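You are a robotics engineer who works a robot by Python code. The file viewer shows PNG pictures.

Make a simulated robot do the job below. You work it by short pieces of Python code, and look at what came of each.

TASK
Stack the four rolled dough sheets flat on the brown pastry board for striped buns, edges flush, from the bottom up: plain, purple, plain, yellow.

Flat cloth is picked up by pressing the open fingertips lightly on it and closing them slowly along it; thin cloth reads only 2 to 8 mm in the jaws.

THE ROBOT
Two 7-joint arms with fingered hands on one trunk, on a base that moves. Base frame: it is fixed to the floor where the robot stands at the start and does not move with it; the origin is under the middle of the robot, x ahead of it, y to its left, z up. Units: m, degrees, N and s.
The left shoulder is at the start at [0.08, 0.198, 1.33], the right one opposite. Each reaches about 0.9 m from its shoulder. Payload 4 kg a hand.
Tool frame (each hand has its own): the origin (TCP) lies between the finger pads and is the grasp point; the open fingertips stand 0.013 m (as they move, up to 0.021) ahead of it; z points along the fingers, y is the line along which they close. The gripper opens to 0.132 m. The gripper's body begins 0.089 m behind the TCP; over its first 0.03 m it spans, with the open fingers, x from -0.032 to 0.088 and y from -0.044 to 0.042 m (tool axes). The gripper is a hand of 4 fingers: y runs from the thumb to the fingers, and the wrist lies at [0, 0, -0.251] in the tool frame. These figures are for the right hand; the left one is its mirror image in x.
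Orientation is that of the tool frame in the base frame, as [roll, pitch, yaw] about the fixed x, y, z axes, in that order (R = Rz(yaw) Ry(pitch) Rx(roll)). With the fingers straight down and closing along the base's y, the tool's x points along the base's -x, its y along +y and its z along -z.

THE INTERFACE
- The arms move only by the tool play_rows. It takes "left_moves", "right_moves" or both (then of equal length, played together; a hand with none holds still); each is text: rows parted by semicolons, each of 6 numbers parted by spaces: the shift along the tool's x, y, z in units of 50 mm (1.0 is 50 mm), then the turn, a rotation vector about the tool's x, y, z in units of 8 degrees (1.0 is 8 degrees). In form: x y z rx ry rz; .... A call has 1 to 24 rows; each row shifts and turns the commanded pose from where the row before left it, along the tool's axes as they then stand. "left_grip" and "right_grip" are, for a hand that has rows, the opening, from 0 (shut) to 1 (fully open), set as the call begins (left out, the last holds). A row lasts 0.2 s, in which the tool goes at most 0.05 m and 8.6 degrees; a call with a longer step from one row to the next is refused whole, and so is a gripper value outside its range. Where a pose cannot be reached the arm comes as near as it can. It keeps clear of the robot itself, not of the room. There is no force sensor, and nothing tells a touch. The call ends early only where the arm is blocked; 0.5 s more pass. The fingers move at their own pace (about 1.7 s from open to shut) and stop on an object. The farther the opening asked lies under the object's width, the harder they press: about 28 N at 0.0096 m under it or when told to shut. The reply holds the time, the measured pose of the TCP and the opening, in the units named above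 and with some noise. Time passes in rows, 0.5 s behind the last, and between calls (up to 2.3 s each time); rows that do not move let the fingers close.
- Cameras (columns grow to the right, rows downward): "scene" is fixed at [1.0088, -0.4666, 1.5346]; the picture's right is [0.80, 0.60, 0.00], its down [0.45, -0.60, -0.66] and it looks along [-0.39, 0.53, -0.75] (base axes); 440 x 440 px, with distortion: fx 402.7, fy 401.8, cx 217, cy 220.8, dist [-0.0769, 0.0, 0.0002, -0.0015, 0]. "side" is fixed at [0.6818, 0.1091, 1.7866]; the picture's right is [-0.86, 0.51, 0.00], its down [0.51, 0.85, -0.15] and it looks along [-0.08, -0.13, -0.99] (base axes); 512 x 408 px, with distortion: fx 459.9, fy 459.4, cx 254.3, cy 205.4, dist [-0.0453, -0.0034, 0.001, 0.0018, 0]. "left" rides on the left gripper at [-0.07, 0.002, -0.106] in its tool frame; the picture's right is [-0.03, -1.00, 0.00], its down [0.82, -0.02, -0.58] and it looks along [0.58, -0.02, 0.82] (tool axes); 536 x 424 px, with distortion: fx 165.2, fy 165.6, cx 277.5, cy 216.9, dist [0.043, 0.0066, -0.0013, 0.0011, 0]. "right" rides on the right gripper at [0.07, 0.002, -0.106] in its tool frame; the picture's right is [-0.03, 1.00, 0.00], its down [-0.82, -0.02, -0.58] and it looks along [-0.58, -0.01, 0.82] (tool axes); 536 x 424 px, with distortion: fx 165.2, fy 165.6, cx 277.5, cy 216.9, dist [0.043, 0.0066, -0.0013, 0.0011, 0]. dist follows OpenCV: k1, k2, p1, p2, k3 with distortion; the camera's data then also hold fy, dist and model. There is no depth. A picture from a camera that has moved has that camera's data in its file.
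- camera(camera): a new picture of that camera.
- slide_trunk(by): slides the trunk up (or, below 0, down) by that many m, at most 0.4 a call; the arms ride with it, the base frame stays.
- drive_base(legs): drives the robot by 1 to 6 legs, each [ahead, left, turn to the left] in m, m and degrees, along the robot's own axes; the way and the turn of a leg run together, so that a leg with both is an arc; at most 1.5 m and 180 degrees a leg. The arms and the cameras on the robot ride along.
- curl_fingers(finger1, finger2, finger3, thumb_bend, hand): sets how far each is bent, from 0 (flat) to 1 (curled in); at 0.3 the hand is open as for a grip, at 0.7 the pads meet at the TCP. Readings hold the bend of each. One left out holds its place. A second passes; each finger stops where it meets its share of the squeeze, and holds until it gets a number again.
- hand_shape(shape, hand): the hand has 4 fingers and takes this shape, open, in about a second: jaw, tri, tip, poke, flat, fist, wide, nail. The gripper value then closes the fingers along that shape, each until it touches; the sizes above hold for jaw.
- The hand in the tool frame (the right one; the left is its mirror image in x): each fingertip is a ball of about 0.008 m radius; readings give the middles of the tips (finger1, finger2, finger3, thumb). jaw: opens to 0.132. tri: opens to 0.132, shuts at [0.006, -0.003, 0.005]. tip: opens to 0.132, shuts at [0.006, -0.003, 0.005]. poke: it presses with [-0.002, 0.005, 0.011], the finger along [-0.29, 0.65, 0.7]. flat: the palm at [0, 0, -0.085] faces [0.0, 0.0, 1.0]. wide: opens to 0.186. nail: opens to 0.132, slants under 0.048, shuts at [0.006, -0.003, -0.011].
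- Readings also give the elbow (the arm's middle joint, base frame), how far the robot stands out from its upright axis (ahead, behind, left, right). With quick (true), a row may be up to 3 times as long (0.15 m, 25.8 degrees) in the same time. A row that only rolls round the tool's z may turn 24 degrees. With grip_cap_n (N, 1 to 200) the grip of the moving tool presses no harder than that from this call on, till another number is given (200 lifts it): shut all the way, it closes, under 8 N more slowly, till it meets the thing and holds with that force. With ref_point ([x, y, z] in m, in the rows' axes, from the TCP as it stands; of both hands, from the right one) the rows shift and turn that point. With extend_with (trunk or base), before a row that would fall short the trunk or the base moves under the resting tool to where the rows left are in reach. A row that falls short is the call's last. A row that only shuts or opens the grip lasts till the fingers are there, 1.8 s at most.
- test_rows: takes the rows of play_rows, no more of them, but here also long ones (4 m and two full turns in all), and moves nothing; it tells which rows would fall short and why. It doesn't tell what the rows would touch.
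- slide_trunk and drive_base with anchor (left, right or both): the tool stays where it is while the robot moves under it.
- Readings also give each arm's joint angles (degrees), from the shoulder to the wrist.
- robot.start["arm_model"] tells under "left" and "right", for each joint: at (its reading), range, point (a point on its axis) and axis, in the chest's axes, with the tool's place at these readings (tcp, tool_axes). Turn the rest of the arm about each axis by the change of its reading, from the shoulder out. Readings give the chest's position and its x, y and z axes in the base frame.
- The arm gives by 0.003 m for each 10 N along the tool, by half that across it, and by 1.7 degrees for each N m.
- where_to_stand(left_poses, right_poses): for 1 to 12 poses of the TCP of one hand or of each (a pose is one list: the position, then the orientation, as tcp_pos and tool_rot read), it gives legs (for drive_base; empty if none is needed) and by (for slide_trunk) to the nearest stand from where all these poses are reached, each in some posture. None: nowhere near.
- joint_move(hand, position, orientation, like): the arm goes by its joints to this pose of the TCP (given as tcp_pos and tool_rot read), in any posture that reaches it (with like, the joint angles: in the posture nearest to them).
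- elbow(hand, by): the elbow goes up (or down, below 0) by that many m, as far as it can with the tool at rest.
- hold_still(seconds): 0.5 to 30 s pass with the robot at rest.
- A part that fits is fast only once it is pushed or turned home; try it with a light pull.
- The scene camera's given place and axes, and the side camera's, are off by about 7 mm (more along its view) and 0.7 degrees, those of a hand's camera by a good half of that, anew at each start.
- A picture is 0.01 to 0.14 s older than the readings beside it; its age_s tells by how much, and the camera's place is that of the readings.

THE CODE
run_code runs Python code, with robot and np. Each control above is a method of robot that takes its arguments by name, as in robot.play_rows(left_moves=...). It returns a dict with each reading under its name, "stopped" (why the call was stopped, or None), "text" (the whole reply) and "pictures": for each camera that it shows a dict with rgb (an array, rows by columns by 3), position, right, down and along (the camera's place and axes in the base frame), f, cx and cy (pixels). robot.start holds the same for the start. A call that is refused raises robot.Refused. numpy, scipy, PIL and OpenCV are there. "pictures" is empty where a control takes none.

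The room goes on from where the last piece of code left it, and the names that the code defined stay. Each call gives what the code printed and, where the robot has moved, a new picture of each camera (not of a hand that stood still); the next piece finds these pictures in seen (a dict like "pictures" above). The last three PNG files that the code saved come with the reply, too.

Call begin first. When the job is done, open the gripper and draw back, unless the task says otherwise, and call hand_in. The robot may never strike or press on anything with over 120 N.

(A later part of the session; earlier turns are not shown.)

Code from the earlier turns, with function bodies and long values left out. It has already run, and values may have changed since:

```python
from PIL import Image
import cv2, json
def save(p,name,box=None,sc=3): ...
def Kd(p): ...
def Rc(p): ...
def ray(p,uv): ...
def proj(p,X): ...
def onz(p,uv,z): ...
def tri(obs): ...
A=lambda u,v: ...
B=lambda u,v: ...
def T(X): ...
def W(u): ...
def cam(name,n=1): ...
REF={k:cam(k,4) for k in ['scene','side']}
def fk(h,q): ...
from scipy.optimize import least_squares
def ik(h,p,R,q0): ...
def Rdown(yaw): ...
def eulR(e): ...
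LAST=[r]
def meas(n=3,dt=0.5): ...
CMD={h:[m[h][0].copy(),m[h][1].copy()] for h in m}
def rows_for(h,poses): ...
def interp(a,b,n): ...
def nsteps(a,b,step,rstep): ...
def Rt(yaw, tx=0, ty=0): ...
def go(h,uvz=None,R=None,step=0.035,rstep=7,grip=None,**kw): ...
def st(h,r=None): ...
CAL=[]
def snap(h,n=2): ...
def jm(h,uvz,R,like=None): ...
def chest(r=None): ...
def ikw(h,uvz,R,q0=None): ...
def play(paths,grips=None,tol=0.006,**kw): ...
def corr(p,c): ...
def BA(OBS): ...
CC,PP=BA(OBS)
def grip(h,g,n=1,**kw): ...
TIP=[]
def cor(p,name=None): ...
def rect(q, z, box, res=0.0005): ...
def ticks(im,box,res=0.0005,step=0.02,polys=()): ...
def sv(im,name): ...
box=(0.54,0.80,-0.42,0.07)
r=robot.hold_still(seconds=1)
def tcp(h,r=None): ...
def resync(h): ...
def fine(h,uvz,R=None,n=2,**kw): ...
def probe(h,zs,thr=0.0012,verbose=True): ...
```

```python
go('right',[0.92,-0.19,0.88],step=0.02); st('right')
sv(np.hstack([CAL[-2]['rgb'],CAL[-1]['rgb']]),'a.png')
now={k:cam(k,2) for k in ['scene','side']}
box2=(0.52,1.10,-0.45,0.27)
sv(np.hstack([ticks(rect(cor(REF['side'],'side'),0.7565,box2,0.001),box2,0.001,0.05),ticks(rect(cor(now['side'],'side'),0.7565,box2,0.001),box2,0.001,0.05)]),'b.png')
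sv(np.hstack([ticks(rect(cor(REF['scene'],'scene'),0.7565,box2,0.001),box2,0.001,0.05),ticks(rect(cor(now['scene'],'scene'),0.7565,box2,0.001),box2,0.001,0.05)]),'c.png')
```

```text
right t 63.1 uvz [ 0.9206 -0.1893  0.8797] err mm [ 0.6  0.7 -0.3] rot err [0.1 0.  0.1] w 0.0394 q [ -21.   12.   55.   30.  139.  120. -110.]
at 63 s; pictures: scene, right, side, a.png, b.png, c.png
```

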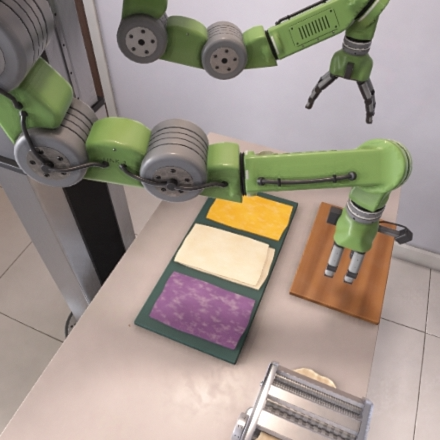

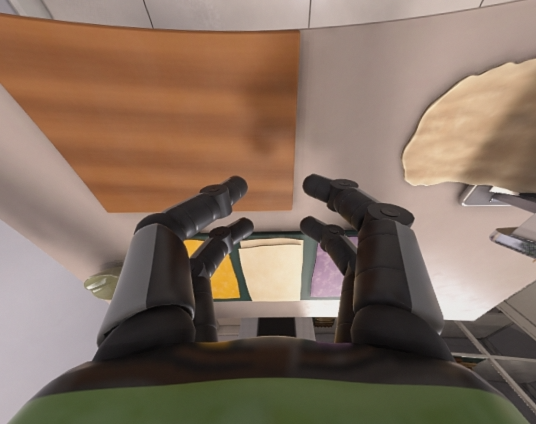

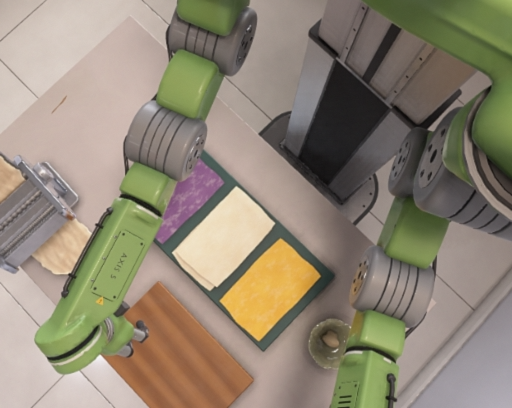

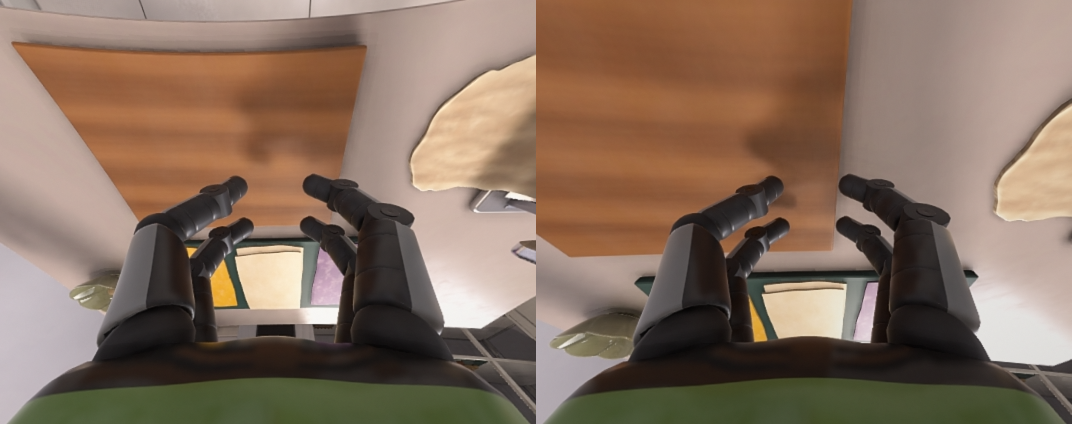

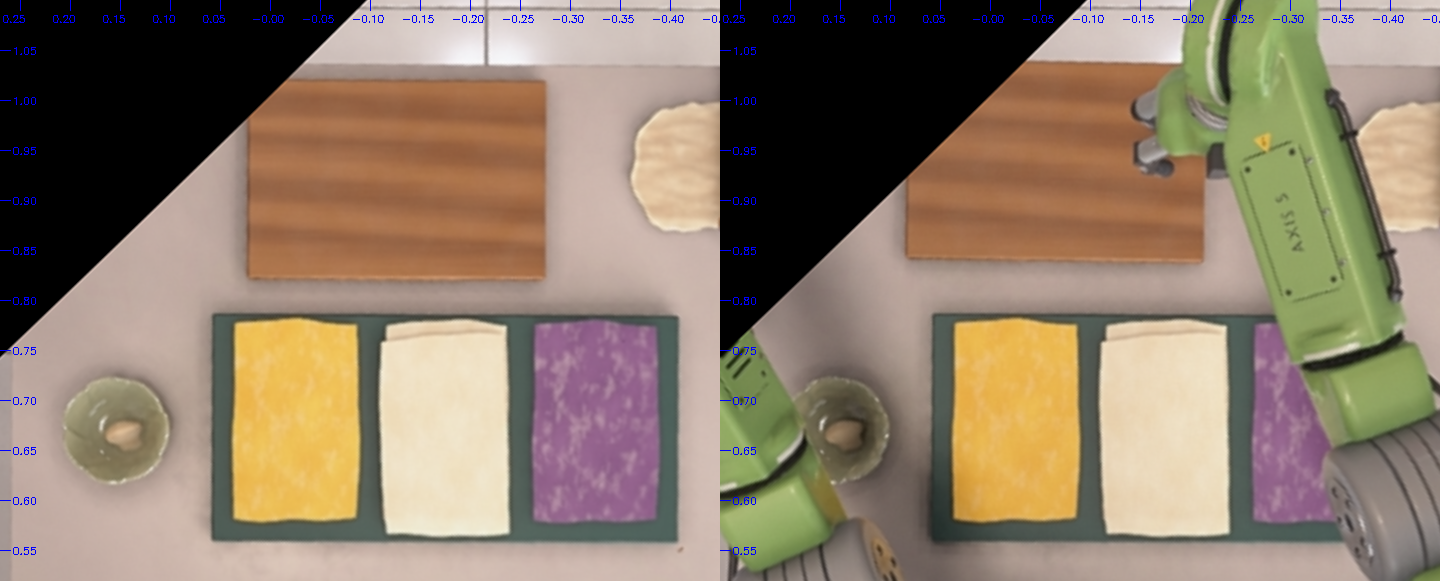

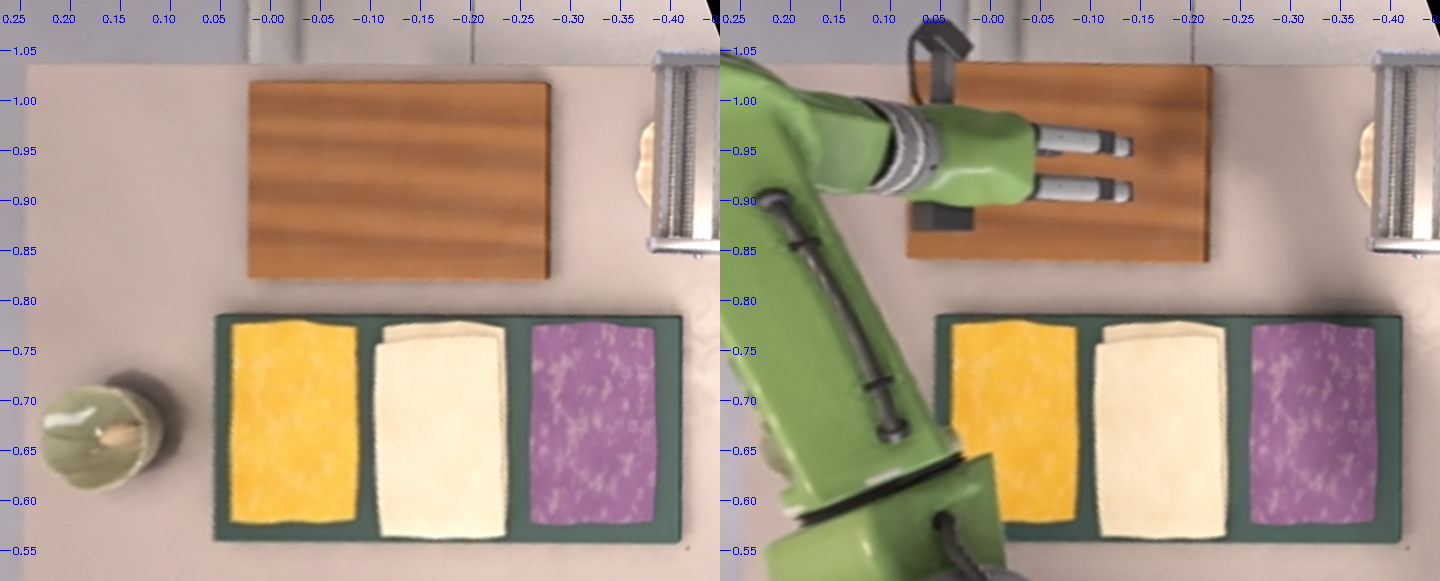

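```python
fine('right',[0.93,-0.13,0.80],Rt(180),step=0.02); st('right')
fine('right',[0.93,-0.13,0.778],step=0.01); st('right')
def tipshift(a,b,boxes):
    out=[]
    for x0,y0,x1,y1 in boxes:
        A_=cv2.cvtColor(np.asarray(a['rgb'],np.float32),cv2.COLOR_RGB2GRAY)[y0:y1,x0:x1];B_=cv2.cvtColor(np.asarray(b['rgb'],np.float32),cv2.COLOR_RGB2GRAY)[y0:y1,x0:x1]
        try:
            _,M=cv2.findTransformECC(A_,B_,np.eye(2,3,dtype=np.float32),cv2.MOTION_TRANSLATION,(3,60,1e-5),None,3);out+=list(M[:,2])
        except cv2.error: out+=[np.nan]*2
    return np.round(out,2)
bx=[(210,168,252,205),(297,168,345,205)]
p0=cam('right');PR=[]
for z in np.arange(0.775,0.7645,-0.001):
    r=go('right',[0.93,-0.13,z]);p=cam('right');PR.append(p);f=np.array(r['right_fingertips'])
    print('cmd %.4f meas %.4f'%(z,tcp('right')[2]),f[:,2],f[:,1],tipshift(p0,p,bx))
    if tcp('right')[2]-z>0.003 or abs(f[:,2].mean()-0.005)>0.002:break
go('right',[0.93,-0.13,0.79],step=0.01); st('right')
```

```text
right t 64.6 uvz [ 0.9299 -0.1296  0.7997] err mm [-0.1  0.4 -0.3] rot err [ 0.  -0.1  0.1] w 0.0394 q [-26.  29.  31.  23. 149. 100. -94.]
right t 66.0 uvz [ 0.9301 -0.1298  0.7786] err mm [0.1 0.2 0.6] rot err [ 0.  -0.1  0.1] w 0.0394 q [-26.  32.  25.  22. 152.  94. -92.]
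cmd 0.7750 meas 0.7745 [0.0045 0.0052 0.0048 0.0053] [ 0.0266  0.0272 -0.0272 -0.0283] [-0.27  0.08 -0.07 -0.04]
cmd 0.7740 meas 0.7752 [0.0045 0.0052 0.0048 0.0053] [ 0.0266  0.0272 -0.0272 -0.0283] [-0.29  0.08 -0.08 -0.04]
cmd 0.7730 meas 0.7741 [0.0045 0.0052 0.0048 0.0053] [ 0.0266  0.0272 -0.0272 -0.0283] [-0.34  0.07 -0.09 -0.04]
cmd 0.7720 meas 0.7730 [0.0045 0.0052 0.0048 0.0053] [ 0.0266  0.0272 -0.0272 -0.0283] [-0.47  0.1  -0.11 -0.04]
cmd 0.7710 meas 0.7716 [0.0045 0.0052 0.0048 0.0053] [ 0.0266  0.0272 -0.0272 -0.0283] [-0.51  0.16 -0.1  -0.07]
cmd 0.7700 meas 0.7707 [0.0045 0.0052 0.0048 0.0053] [ 0.0266  0.0272 -0.0272 -0.0283] [-0.68  0.15 -0.05 -0.11]
cmd 0.7690 meas 0.7687 [0.0045 0.0052 0.0048 0.0053] [ 0.0266  0.0272 -0.0272 -0.0283] [-0.9   0.19 -0.17 -0.19]
cmd 0.7680 meas 0.7679 [0.0045 0.0051 0.0048 0.0053] [ 0.0266  0.0276 -0.0272 -0.0283] [-0.93  0.12 -0.15 -0.19]
cmd 0.7670 meas 0.7686 [0.0045 0.0053 0.0048 0.0053] [ 0.0266  0.0271 -0.0272 -0.0283] [-0.98  0.15 -0.18 -0.2 ]
cmd 0.7660 meas 0.7684 [0.0055 0.0045 0.0048 0.0053] [ 0.0282  0.0274 -0.0272 -0.0283] [-0.97  0.05  0.34 -0.2 ]
cmd 0.7650 meas 0.7683 [0.0055 0.0045 0.0048 0.0053] [ 0.0282  0.0274 -0.0272 -0.0283] [-1.08  0.14  0.44 -0.17]
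right t 73.2 uvz [ 0.9294 -0.1307  0.7891] err mm [-0.6 -0.7 -0.9] rot err [ 0.  -0.1  0.1] w 0.0404 q [-26.  30.  28.  23. 150.  97. -93.]
at 73 s; pictures: scene, right, side
```

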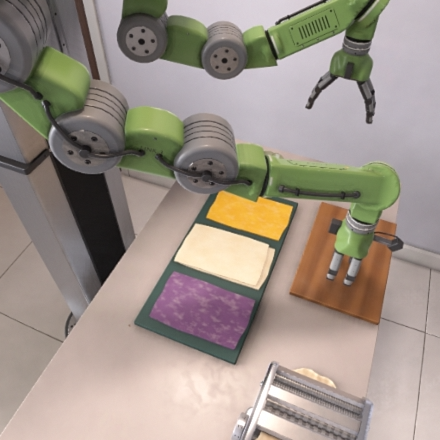

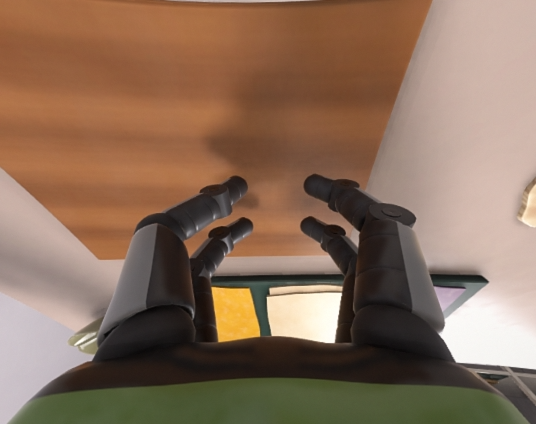

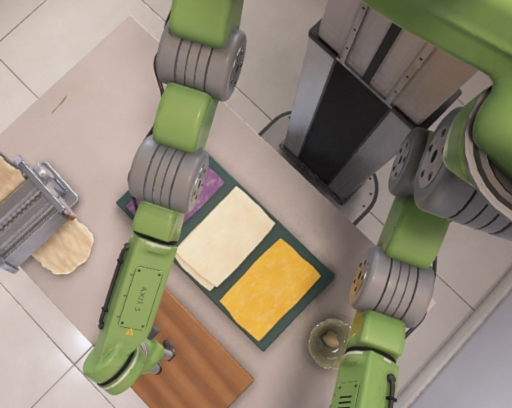

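```python
go('right',[0.88,-0.17,0.97]); 
r=robot.slide_trunk(by=-0.07);LAST[0]=r;r=robot.hold_still(seconds=0.5);LAST[0]=r
resync('right');resync('left');st('right');st('left')
def test(h,tg):
    ps=[(W(p),R) for p,R in tg]
    print(robot.test_rows(**{h+'_moves':'; '.join(rows_for(h,ps))})['text'])
test('right',[([0.62,-0.175,0.85],Rt(90)),([0.60,-0.175,0.775],Rt(90)),([0.70,-0.175,0.95],Rt(90)),([0.93,0.03,0.94],Rt(180)),([0.93,-0.05,0.85],Rt(180)),([0.93,-0.14,0.775],Rt(180)),([0.93,-0.14,0.875],Rt(180)),([0.62,-0.32,0.85],Rt(90)),([0.61,-0.32,0.77],Rt(90)),([0.61,-0.025,0.85],Rt(90)),([0.61,-0.025,0.77],Rt(90))])
```

```text
right t 76.7 uvz [ 0.8791 -0.1702  0.9003] err mm [0. 0. 0.] rot err [-0.   0.1  0.1] w 0.0404 q [ -25.    2.   75.   30.  128.  137. -118.]
left t 76.7 uvz [0.8193 0.2005 0.9001] err mm [0. 0. 0.] rot err [-0.1 -0.1  0.1] w 0.1318 q [ 25. -14.  75.  56. 112. 157. -93.]
right hand would fall short: row 3, 4 (row 3: joint 3, 6 at its end (1 is at the shoulder); short by 0.032 m and 0.0 degrees; another posture of the arm reaches the last pose; with extend_with the robot looks for a place from which the rows are in reach)
right fingertips at the last pose, as now bent (base frame): [[0.576, 0.105, 0.764], [0.567, 0.14, 0.764], [0.621, 0.154, 0.764], [0.63, 0.119, 0.764]]
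at 77 s; pictures: scene, right, left, side
```

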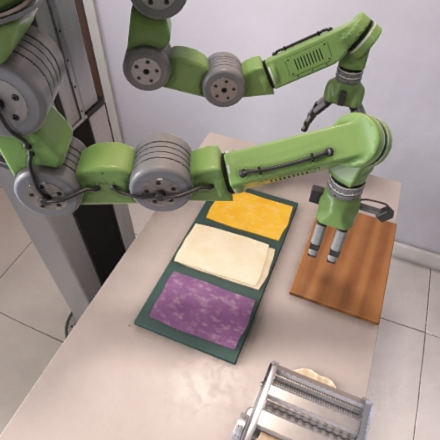

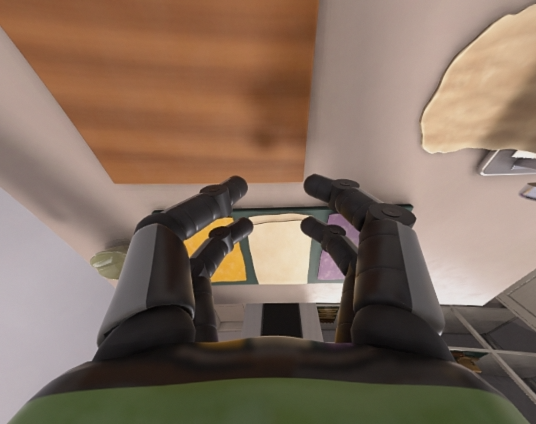

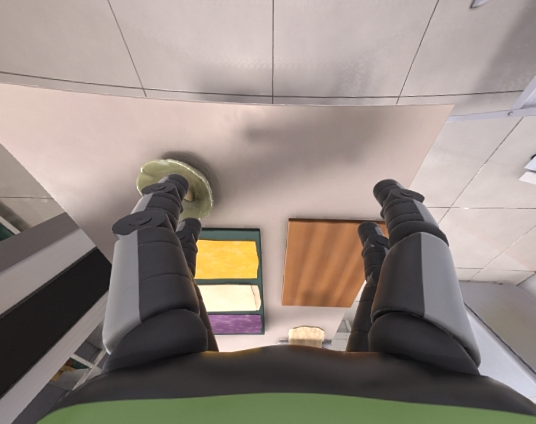

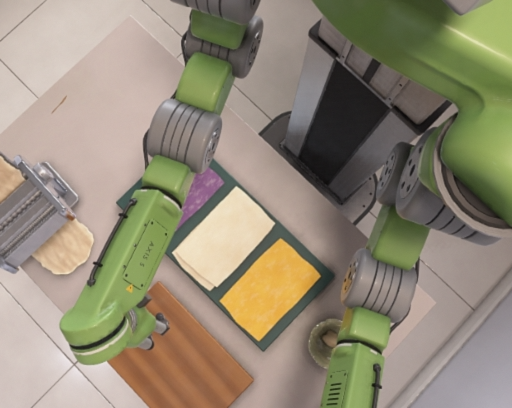

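```python
c0,Rch=chest();print(T(c0))
tg=[([0.60,-0.175,0.775],Rt(90)),([0.68,-0.175,0.95],Rt(90)),([0.93,0.03,0.95],Rt(180)),([0.93,0.0,0.90],Rt(180)),([0.93,-0.05,0.85],Rt(180)),([0.93,-0.14,0.77],Rt(180)),([0.61,-0.32,0.77],Rt(90)),([0.68,-0.32,0.95],Rt(90))]
for du,dv,zc in [(0,0,1.31),(0,0.04,1.31),(0.015,0.04,1.31),(0.0,0.04,1.33)]:
    c=c0+W([du,dv,0]);c[2]=zc;print(du,dv,zc)
    for p,R in tg:
        q,e=ik('right',Rch.T@(W(p)-c),Rch.T@R,np.array([-25,-10,60,55,130,135,-50.]));print('  ',p,np.round(q),round(e,1))
```

```text
[ 0.3642 -0.1702  1.2623]
0 0 1.31
   [0.6, -0.175, 0.775] [-51. -41.  46.  92. 138. 121.   9.] 0.0
   [0.68, -0.175, 0.95] [-39. -46.  89.  74. 110. 160. -31.] 0.0
   [0.93, 0.03, 0.95] [-40.  65.   7.  20. 143. 113. -88.] 0.0
   [0.93, 0.0, 0.9] [-37.  54.  14.  22. 144. 110. -89.] 0.0
   [0.93, -0.05, 0.85] [-33.  42.  22.  25. 145. 108. -91.] 0.0
   [0.93, -0.14, 0.77] [-25.  30.  25.  29. 149. 100. -96.] 0.0
   [0.61, -0.32, 0.77] [-16. -55.  46. 103. 143. 113. -21.] 0.0
   [0.68, -0.32, 0.95] [-12. -64.  89.  91. 112. 157. -56.] 0.0
0 0.04 1.31
   [0.6, -0.175, 0.775] [-44. -46.  46.  97. 139. 119.   3.] 0.0
   [0.68, -0.175, 0.95] [-33. -53.  90.  80. 110. 159. -37.] 0.0
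   [0.93, 0.03, 0.95] [-37.  49.  27.  23. 138. 122. -96.] 0.0
   [0.93, 0.0, 0.9] [-34.  41.  29.  25. 141. 117. -95.] 0.0
   [0.93, -0.05, 0.85] [-30.  32.  32.  28. 143. 113. -97.] 0.0
   [0.93, -0.14, 0.77] [ -21.   23.   31.   31.  148.  102. -101.] 0.0
   [0.61, -0.32, 0.77] [ -3. -57.  46. 103. 143. 112. -34.] 0.0
   [0.68, -0.32, 0.95] [ -2. -64.  88.  93. 111. 158. -67.] 0.0
0.015 0.04 1.31
   [0.6, -0.175, 0.775] [-47. -48.  45.  99. 140. 119.   7.] 0.0
   [0.68, -0.175, 0.95] [-35. -56.  89.  84. 110. 159. -35.] 0.0
   [0.93, 0.03, 0.95] [-37.  43.  33.  24. 136. 125. -96.] 0.0
   [0.93, 0.0, 0.9] [-35.  36.  34.  27. 139. 120. -96.] 0.0
   [0.93, -0.05, 0.85] [-31.  27.  37.  30. 142. 115. -98.] 0.0
   [0.93, -0.14, 0.77] [ -22.   18.   35.   34.  147.  104. -101.] 0.0
   [0.61, -0.32, 0.77] [ -4. -60.  45. 105. 144. 111. -33.] 0.0
   [0.68, -0.32, 0.95] [ -2. -64.  83.  99. 108. 162. -70.] 2.4
0.0 0.04 1.33
   [0.6, -0.175, 0.775] [-44. -45.  45.  94. 142. 114.   6.] 0.0
   [0.68, -0.175, 0.95] [-33. -50.  83.  83. 112. 157. -35.] 0.0
   [0.93, 0.03, 0.95] [-37.  49.  24.  23. 140. 118. -94.] 0.0
   [0.93, 0.0, 0.9] [-34.  42.  25.  25. 143. 113. -93.] 0.0
   [0.93, -0.05, 0.85] [-30.  33.  28.  28. 145. 108. -95.] 0.0
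   [0.93, -0.14, 0.77] [-21.  26.  26.  30. 150.  98. -99.] 0.0
   [0.61, -0.32, 0.77] [ -3. -56.  45. 100. 146. 108. -31.] 0.0
   [0.68, -0.32, 0.95] [ -2. -63.  84.  93. 117. 151. -61.] 0.0
at 77 s; pictures: none, as the robot has not moved
```

```python
r=robot.slide_trunk(by=0.06);r=robot.drive_base(legs=[[0,0.035,0]]);print(r['stopped'],r['robot x, y, heading'])
m,rs=meas(3)
for h in m: CMD[h]=[m[h][0].copy(),m[h][1].copy()]
print(T(chest()[0]));st('right');st('left')
test('right',[([0.62,-0.175,0.85],Rt(90)),([0.60,-0.175,0.775],Rt(90)),([0.70,-0.175,0.95],Rt(90)),([0.93,0.03,0.94],Rt(180)),([0.93,-0.05,0.85],Rt(180)),([0.93,-0.14,0.775],Rt(180)),([0.93,-0.14,0.875],Rt(180)),([0.62,-0.32,0.85],Rt(90)),([0.61,-0.32,0.77],Rt(90)),([0.61,-0.025,0.85],Rt(90)),([0.61,-0.025,0.77],Rt(90))])
go('right',[0.66,-0.175,0.86],Rt(88),grip=0.4);st('right')
fine('right',[0.61,-0.176,0.82],Rt(88));st('right')
p=snap('right');CAL.append(p)
box=(0.54,0.80,-0.27,-0.08)
sv(ticks(rect(cor(p),0.763,box,0.0003),box,0.0003),'a.png')
```

```text
None [0.3861, -0.042, 14.3]
[ 0.3651 -0.1347  1.3167]
right t 81.0 uvz [ 0.8817 -0.1336  0.9585] err mm [0.  0.3 0. ] rot err [ 0. -0. -0.] w 0.0404 q [ -25.    2.   77.   28.  128.  137. -118.]
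left t 81.0 uvz [0.8211 0.2345 0.9608] err mm [ 0.   0.3 -0. ] rot err [-0.   0.1 -0. ] w 0.1318 q [ 25. -14.  77.  54. 112. 157. -93.]
every row is in reach
right fingertips at the last pose, as now bent (base frame): [[0.573, 0.104, 0.766], [0.564, 0.139, 0.766], [0.618, 0.153, 0.766], [0.627, 0.118, 0.766]]
right t 84.8 uvz [ 0.6595 -0.1744  0.8615] err mm [-0.5  0.6  1.5] rot err [-0.1  0.2 -0.3] w 0.0521 q [-37. -44.  61.  91. 125. 141. -17.]
right t 86.1 uvz [ 0.6117 -0.1757  0.8206] err mm [1.7 0.3 0.6] rot err [-0.3 -0.1  0.3] w 0.0521 q [-43. -45.  49. 100. 133. 131.  -3.]
at 87 s; pictures: scene, right, left, side, a.png
```

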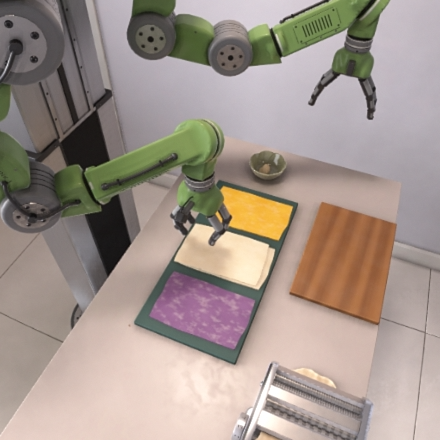

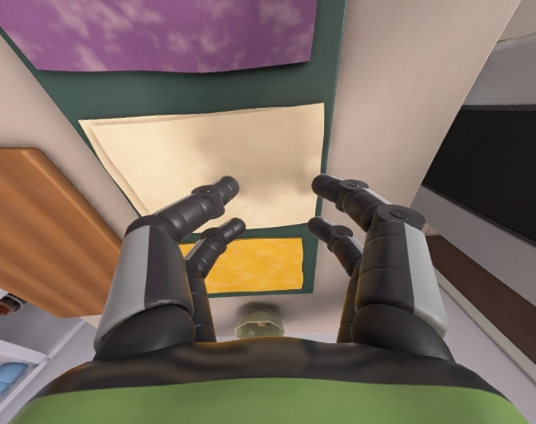

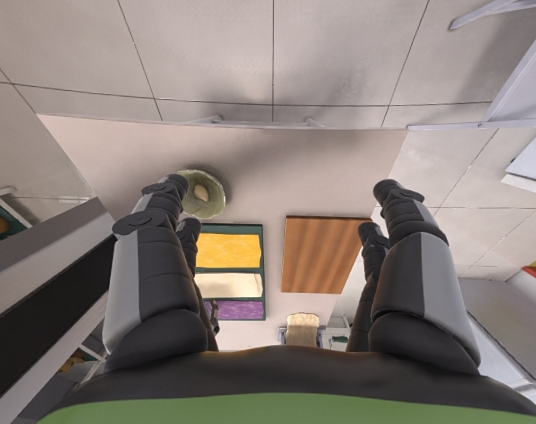

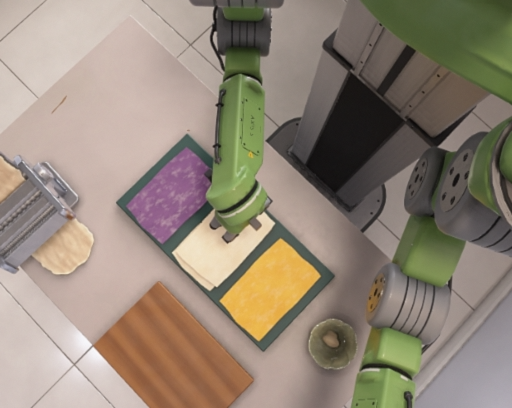

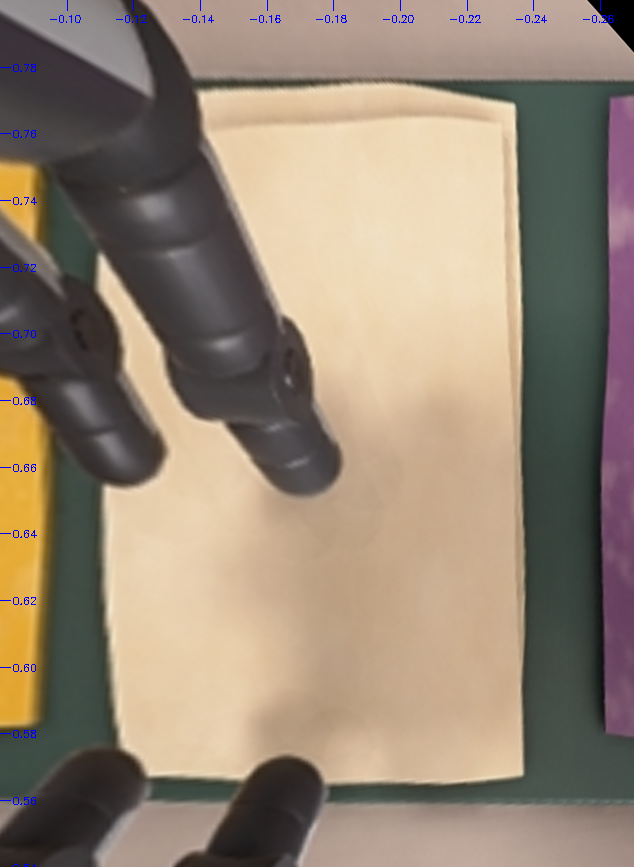

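```python
fine('right',[0.617,-0.1755,0.79],Rt(91.5),step=0.015);st('right')
fine('right',[0.617,-0.1755,0.783],step=0.01);st('right')
PR=[]
for z in np.arange(0.781,0.7725,-0.001):
    r=go('right',[0.617,-0.1755,z]);p=cam('right');PR.append(p);f=np.array(r['right_fingertips'])
    print('cmd %.4f meas %.4f'%(z,tcp('right')[2]),f[:,2],f[:,1],tcp('right')[:2])
    if tcp('right')[2]-z>0.0018:break
save(PR[0],'a.png',(60,0,440,300),3);save(PR[-1],'b.png',(60,0,440,300),3)
```

```text
right t 88.8 uvz [ 0.618  -0.1758  0.7903] err mm [ 1.  -0.3  0.3] rot err [-0.1 -0.3  0.3] w 0.0521 q [-42. -42.  45.  97. 137. 124.  -3.]
right t 89.9 uvz [ 0.6167 -0.1754  0.7823] err mm [-0.3  0.1 -0.7] rot err [-0.2 -0.3  0.3] w 0.0521 q [-42. -42.  43.  97. 138. 122.  -2.]
cmd 0.7810 meas 0.7810 [0.0051 0.0052 0.005  0.0052] [ 0.0338  0.0346 -0.0343 -0.0331] [ 0.6164 -0.1755]
cmd 0.7800 meas 0.7806 [0.0051 0.0052 0.005  0.0052] [ 0.0338  0.0346 -0.0343 -0.0331] [ 0.6164 -0.1754]
cmd 0.7790 meas 0.7782 [0.0051 0.0052 0.005  0.0052] [ 0.0338  0.0346 -0.0343 -0.0331] [ 0.6164 -0.1754]
cmd 0.7780 meas 0.7772 [0.0051 0.0052 0.005  0.0052] [ 0.0338  0.0346 -0.0343 -0.0331] [ 0.6169 -0.1768]
cmd 0.7770 meas 0.7758 [0.0051 0.0052 0.005  0.0052] [ 0.0338  0.0346 -0.0343 -0.0331] [ 0.6169 -0.1754]
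cmd 0.7760 meas 0.7755 [0.0051 0.0052 0.005  0.0052] [ 0.0338  0.0346 -0.0343 -0.0331] [ 0.617  -0.1753]
cmd 0.7750 meas 0.7745 [0.0051 0.0052 0.005  0.0052] [ 0.0338  0.0346 -0.0343 -0.0331] [ 0.617  -0.1755]
cmd 0.7740 meas 0.7741 [0.0051 0.0052 0.005  0.0052] [ 0.0338  0.0346 -0.0343 -0.0331] [ 0.617  -0.1755]
cmd 0.7730 meas 0.7712 [0.0051 0.0052 0.005  0.0052] [ 0.0338  0.0346 -0.0343 -0.0331] [ 0.6167 -0.1753]
at 95 s; pictures: scene, right, side, a.png, b.png
```

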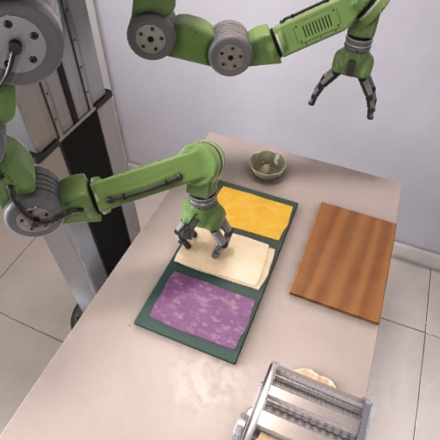

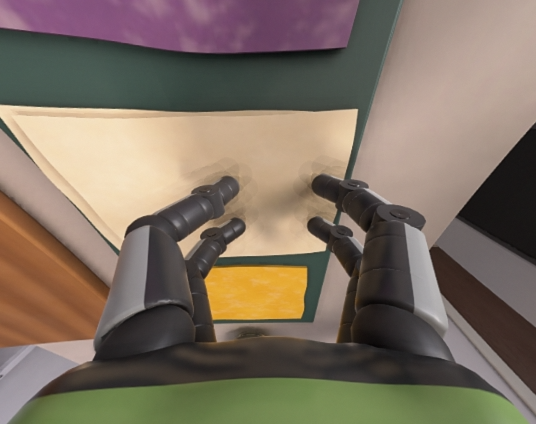

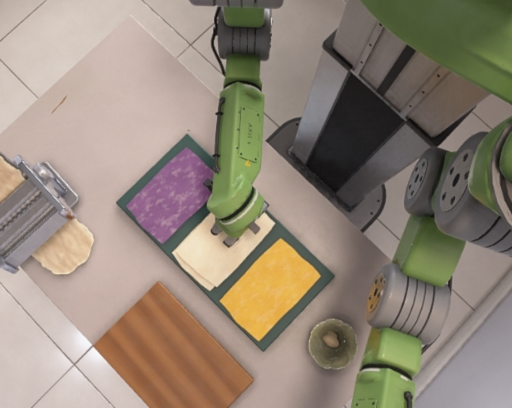

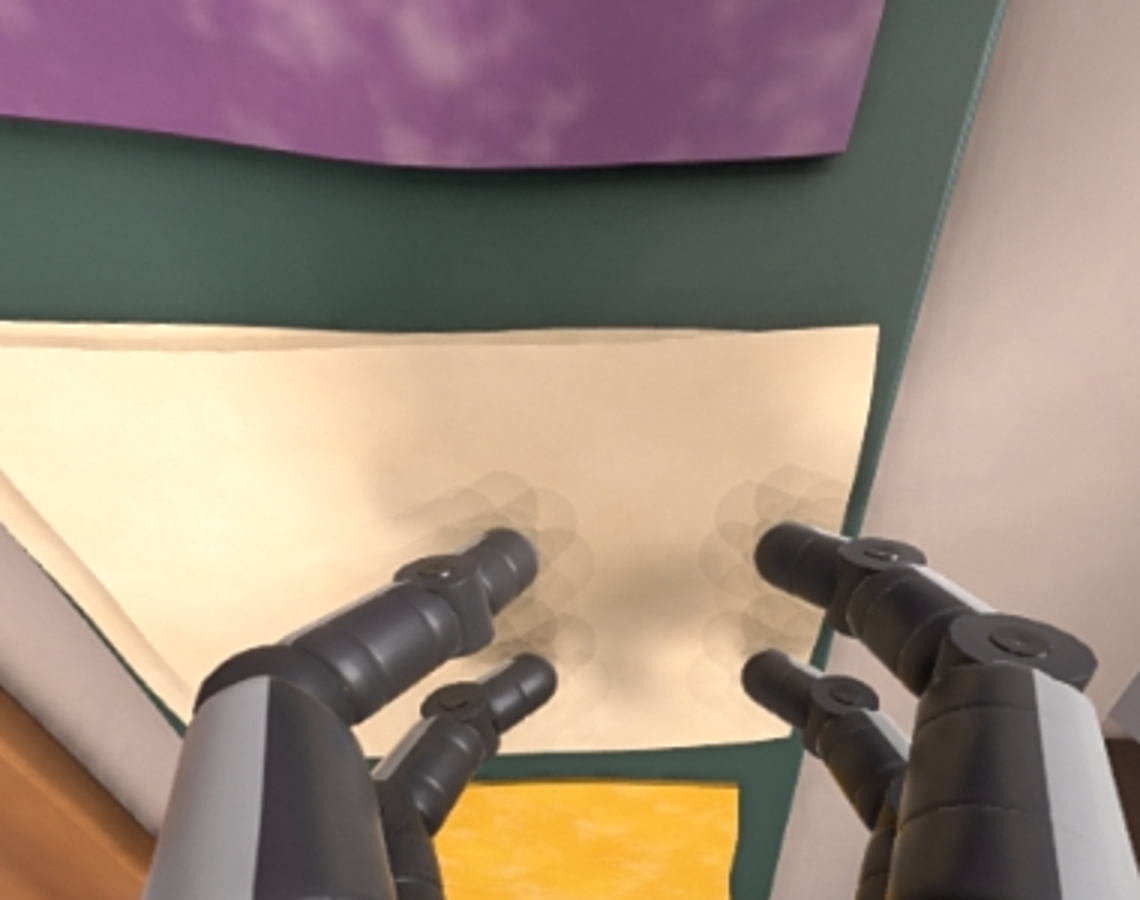

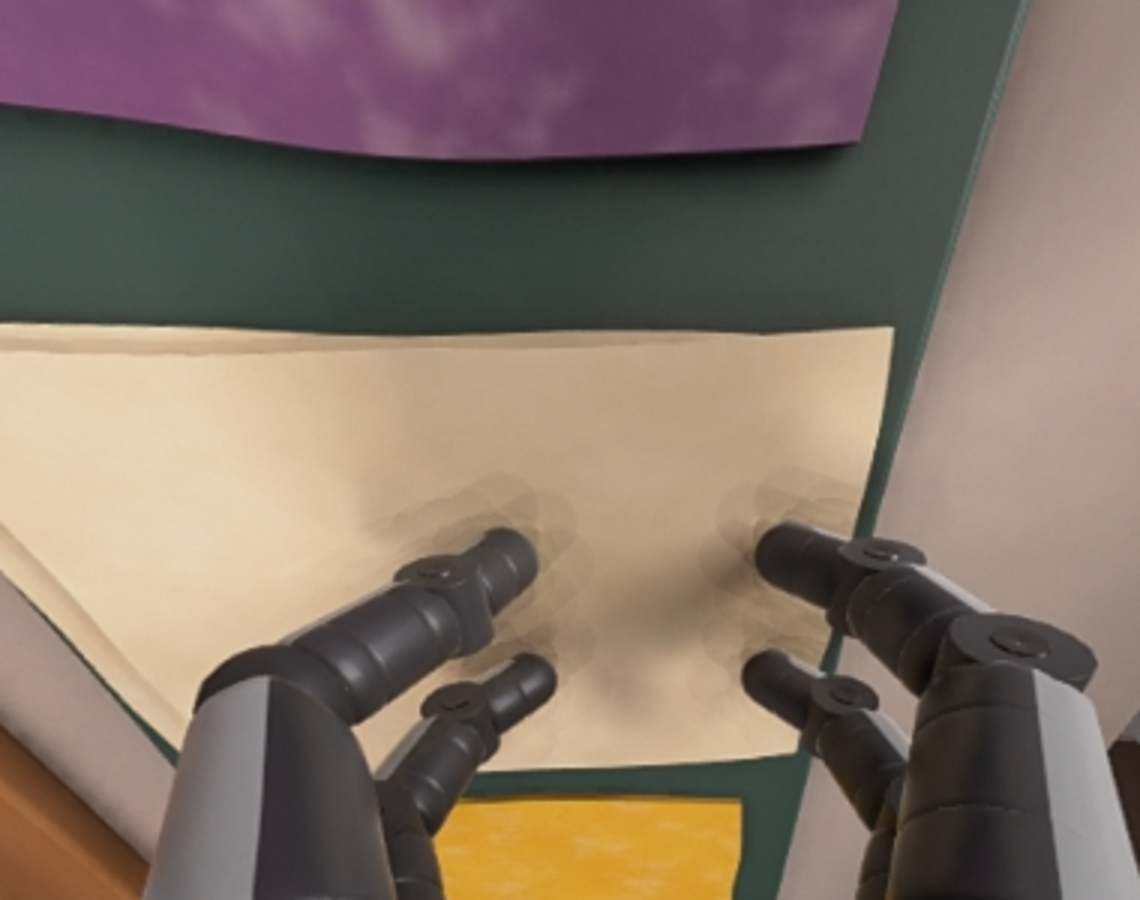

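```python
def gray(p): return cv2.cvtColor(np.asarray(p['rgb'],np.float32),cv2.COLOR_RGB2GRAY)
def vo(a,b,mask,z=0.758,name='right',rot=False):
    # shift of the camera from a to b, from the look of a flat static part of the scene
    q=corr(a,CC[name]);ys,xs=np.nonzero(mask);X=onz(q,np.c_[xs,ys].astype(float),z)
    def hp(g): 
        g=np.log(g+10);return cv2.GaussianBlur(g,(0,0),1.2)-cv2.GaussianBlur(g,(0,0),8)
    ga,gb=hp(gray(a)),hp(gray(b));va=ga[ys,xs]
    from scipy.ndimage import map_coordinates
    def f(x):
        qq=dict(q);qq['position']=q['position']+W(x[:3]/1000)
        uv=proj(qq,X);return map_coordinates(gb,[uv[:,1],uv[:,0]],order=1,mode='nearest')-va
    x0=T(b['position']-a['position'])*1000
    o=least_squares(f,x0,diff_step=None,x_scale=1,method='trf',loss='soft_l1',f_scale=0.02,jac=lambda x:np.stack([(f(x+d*0.1)-f(x-d*0.1))/0.2 for d in np.eye(3)],1))
    return o.x
mk=np.zeros((424,536),bool);mk[5:80,10:420]=1;mk[262:330,225:335]=1;mk[::2]=0
for a,b in zip(PR[:-1],PR[1:]): print(vo(a,b,mk))
sv(np.vstack([np.hstack([(PR[i+1]['rgb']-PR[i]['rgb'])[80:290,120:400]*4+128 for i in range(j,j+4)]) for j in (0,4)]),'a.png')
```

```text
[ 0.0827  0.0528 -0.3654]
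[ 0.0143  0.0769 -0.6949]
[ 0.3621 -0.8565 -0.8445]
[-0.2559  0.4215 -2.0268]
[ 0.0174  0.0749 -0.2983]
[-0.1548  0.0313 -1.5465]
[ 0.0108  0.0675 -0.3944]
[-0.0249  0.0992 -1.4498]
at 95 s; pictures: a.png
```

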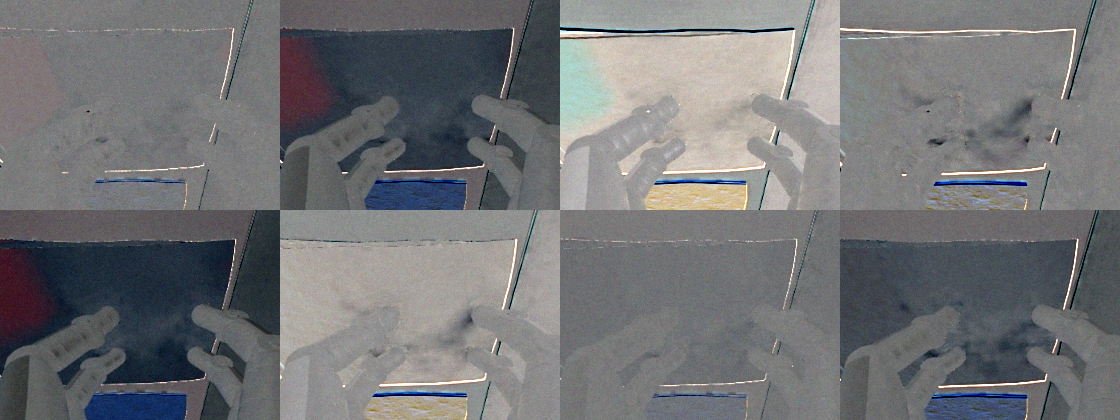

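```python
ref=PR[0]
for z in [0.772,0.771,0.770,0.769]:
    r=go('right',[0.617,-0.1755,z]);p=cam('right');PR.append(p);f=np.array(r['right_fingertips'])
    d=vo(ref,p,mk)
    print('cmd %.4f meas %.4f'%(z,tcp('right')[2]),'vo z %.4f'%(0.781+d[2]/1000),d,f[:,2],f[:,1])
    if 0.781+d[2]/1000-z>0.0015:break
save(PR[-1],'b.png',(60,0,440,300),3)
```

```text
cmd 0.7720 meas 0.7711 vo z 0.7734 [ 0.1592 -0.0303 -7.5968] [0.0051 0.0052 0.005  0.0052] [ 0.0338  0.0346 -0.0343 -0.0331]
cmd 0.7710 meas 0.7701 vo z 0.7727 [ 0.305   0.0989 -8.2745] [0.0051 0.0052 0.005  0.0052] [ 0.0338  0.0346 -0.0343 -0.0331]
at 95 s; pictures: scene, side, b.png
```

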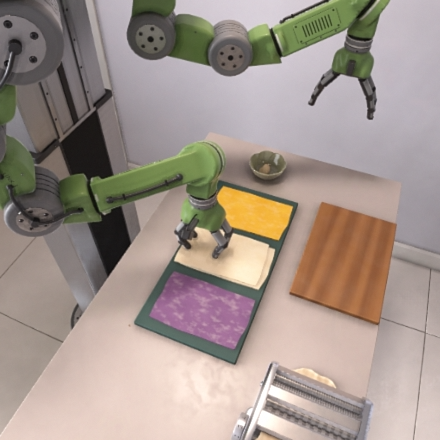

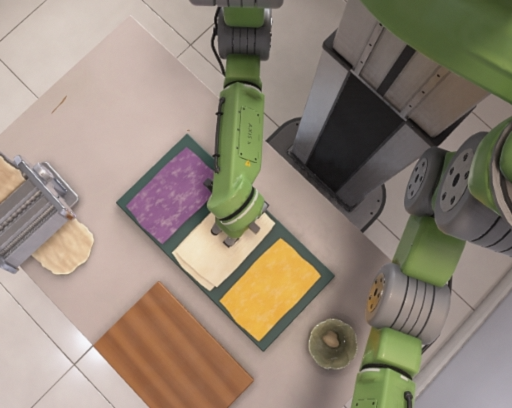

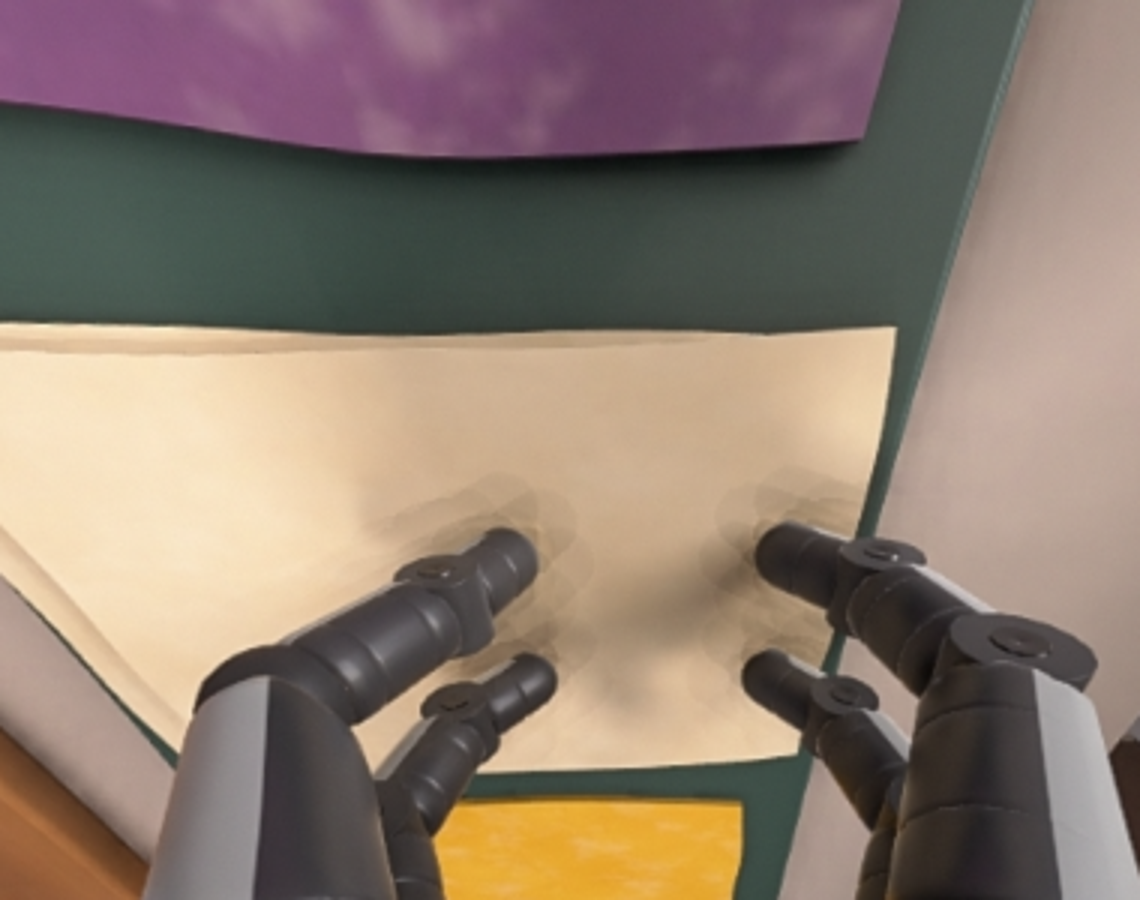

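```python
SEQ=[cam('right')]
for g in [0.36,0.32,0.28]:
    r=grip('right',g,2,grip_cap_n=8);p=cam('right');SEQ.append(p);f=np.array(r['right_fingertips'])
    print(g,r['t'],r['right_grip_width'],tcp('right'),vo(ref,p,mk),f[:,2],f[:,1])
def mont(ps,name,box=(0,60,440,300),sc=1.6,nc=2):
    ims=[cv2.resize(np.asarray(p['rgb'],np.float32)[box[1]:box[3],box[0]:box[2]],None,fx=sc,fy=sc,interpolation=cv2.INTER_CUBIC) for p in ps]
    while len(ims)%nc: ims.append(ims[0]*0)
    sv(np.vstack([np.hstack(ims[i:i+nc]) for i in range(0,len(ims),nc)]),name)
mont(SEQ,'a.png')
```

```text
0.36 96.6 0.0435 [ 0.6175 -0.1741  0.7699] [-0.0312  0.3754 -8.4439] [0.0048 0.005  0.0048 0.0054] [ 0.0267  0.0278 -0.0272 -0.0309]
0.32 97.6 0.0347 [ 0.6172 -0.1753  0.7705] [ 0.2331  0.2344 -9.2449] [0.0024 0.0018 0.0017 0.0031] [ 0.017   0.016  -0.0171 -0.0231]
0.28 99.0 0.0361 [ 0.6169 -0.1762  0.771 ] [ 0.1825  0.3109 -8.7409] [0.0053 0.0056 0.0053 0.0049] [ 0.0243  0.0239 -0.0246 -0.0255]
at 99 s; pictures: scene, right, side, a.png
```

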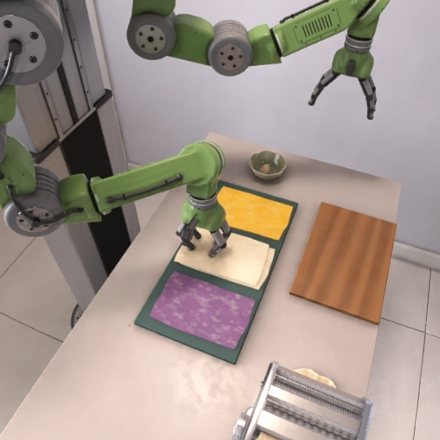

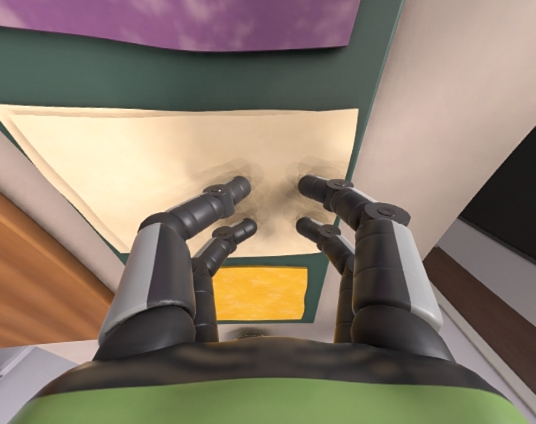

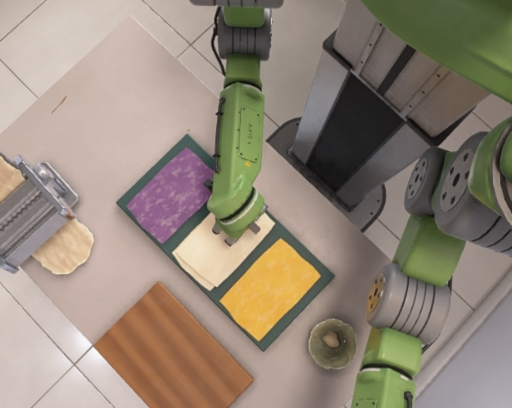

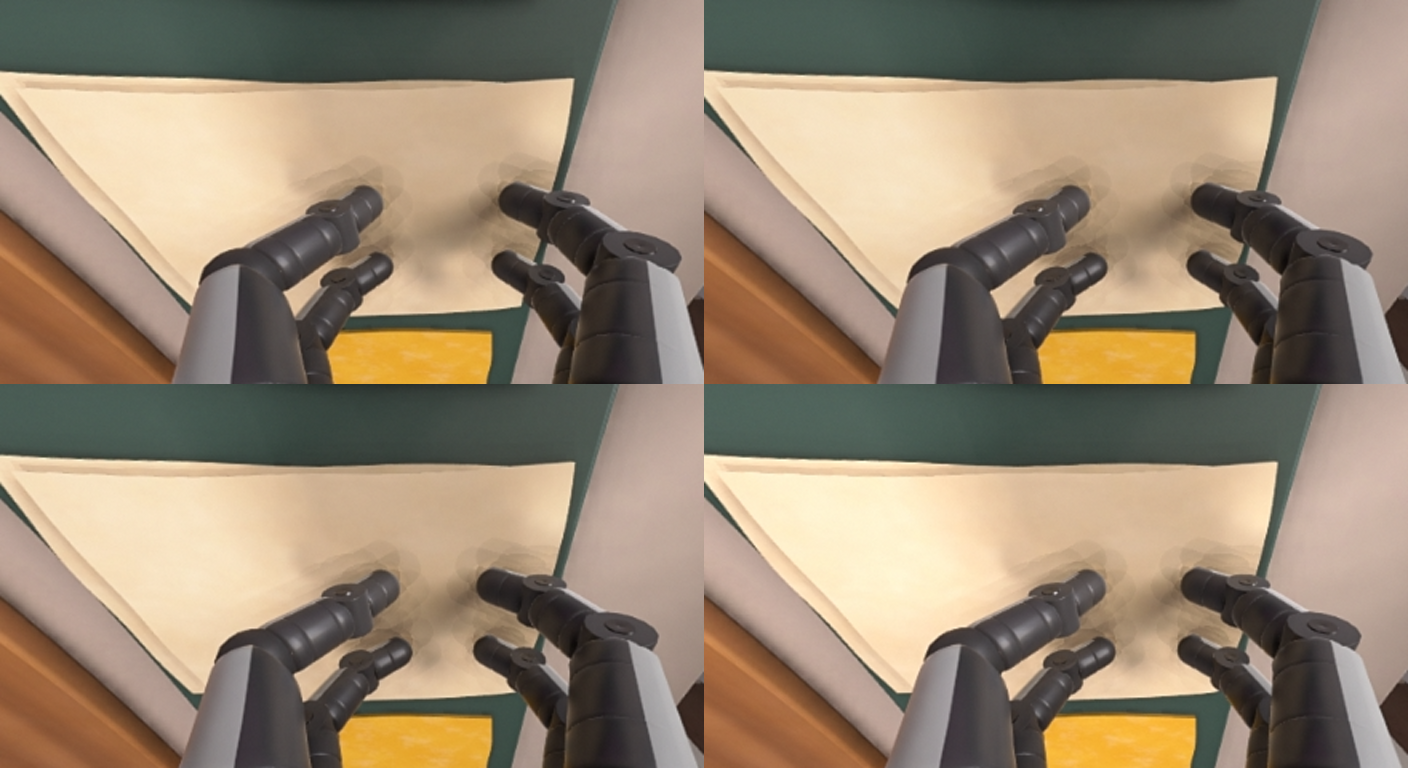

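```python
p=snap('right',4);f=np.array(LAST[0]['right_fingertips']);print(f,tcp('right'),LAST[0]['right_grip_width'])
q=cor(p)
im=cv2.resize(np.asarray(p['rgb'],np.float32),None,fx=3,fy=3,interpolation=cv2.INTER_CUBIC).clip(0,255).astype(np.uint8)
def dot(im,uv,c,sc=3,r=3): cv2.circle(im,(int(round((uv[0]+.5)*sc-.5)),int(round((uv[1]+.5)*sc-.5))),r,c,1,cv2.LINE_AA)
for k in PP:
    uv=proj(q,PP[k])
    if 0<uv[0]<536 and 0<uv[1]<424: dot(im,uv,(255,0,0));print(k,uv)
for t in f:
    X=p['tcp']+p['R']@t;uv=proj(q,X);dot(im,uv,(0,255,0),r=int(3*165*0.008/np.linalg.norm(X-q['position'])))
Image.fromarray(im[:1050,:1400]).save('a.png')
```

```text
[[ 0.0181  0.0265  0.0053]
 [-0.0179  0.0268  0.0038]
 [-0.0185 -0.027   0.006 ]
 [ 0.018  -0.0282  0.0059]] [ 0.6174 -0.1747  0.7715] 0.0372
bNL [137.875  316.2705]
p2FL [119.5238 253.0497]
plFL [136.4682 258.5272]
plFR [  6.0979 114.097 ]
plNL [324.2334 251.9517]
plNR [356.4402 108.3066]
purNL [345.7668  47.2692]
trayFL [173.702  323.9654]
trayNL [312.3765 322.6099]
yeFL [172.6615 320.948 ]
yeFR [135.3109 270.0564]
yeNL [300.5324 319.1883]
yeNR [306.3681 268.612 ]
at 100 s; pictures: scene, side, a.png
```

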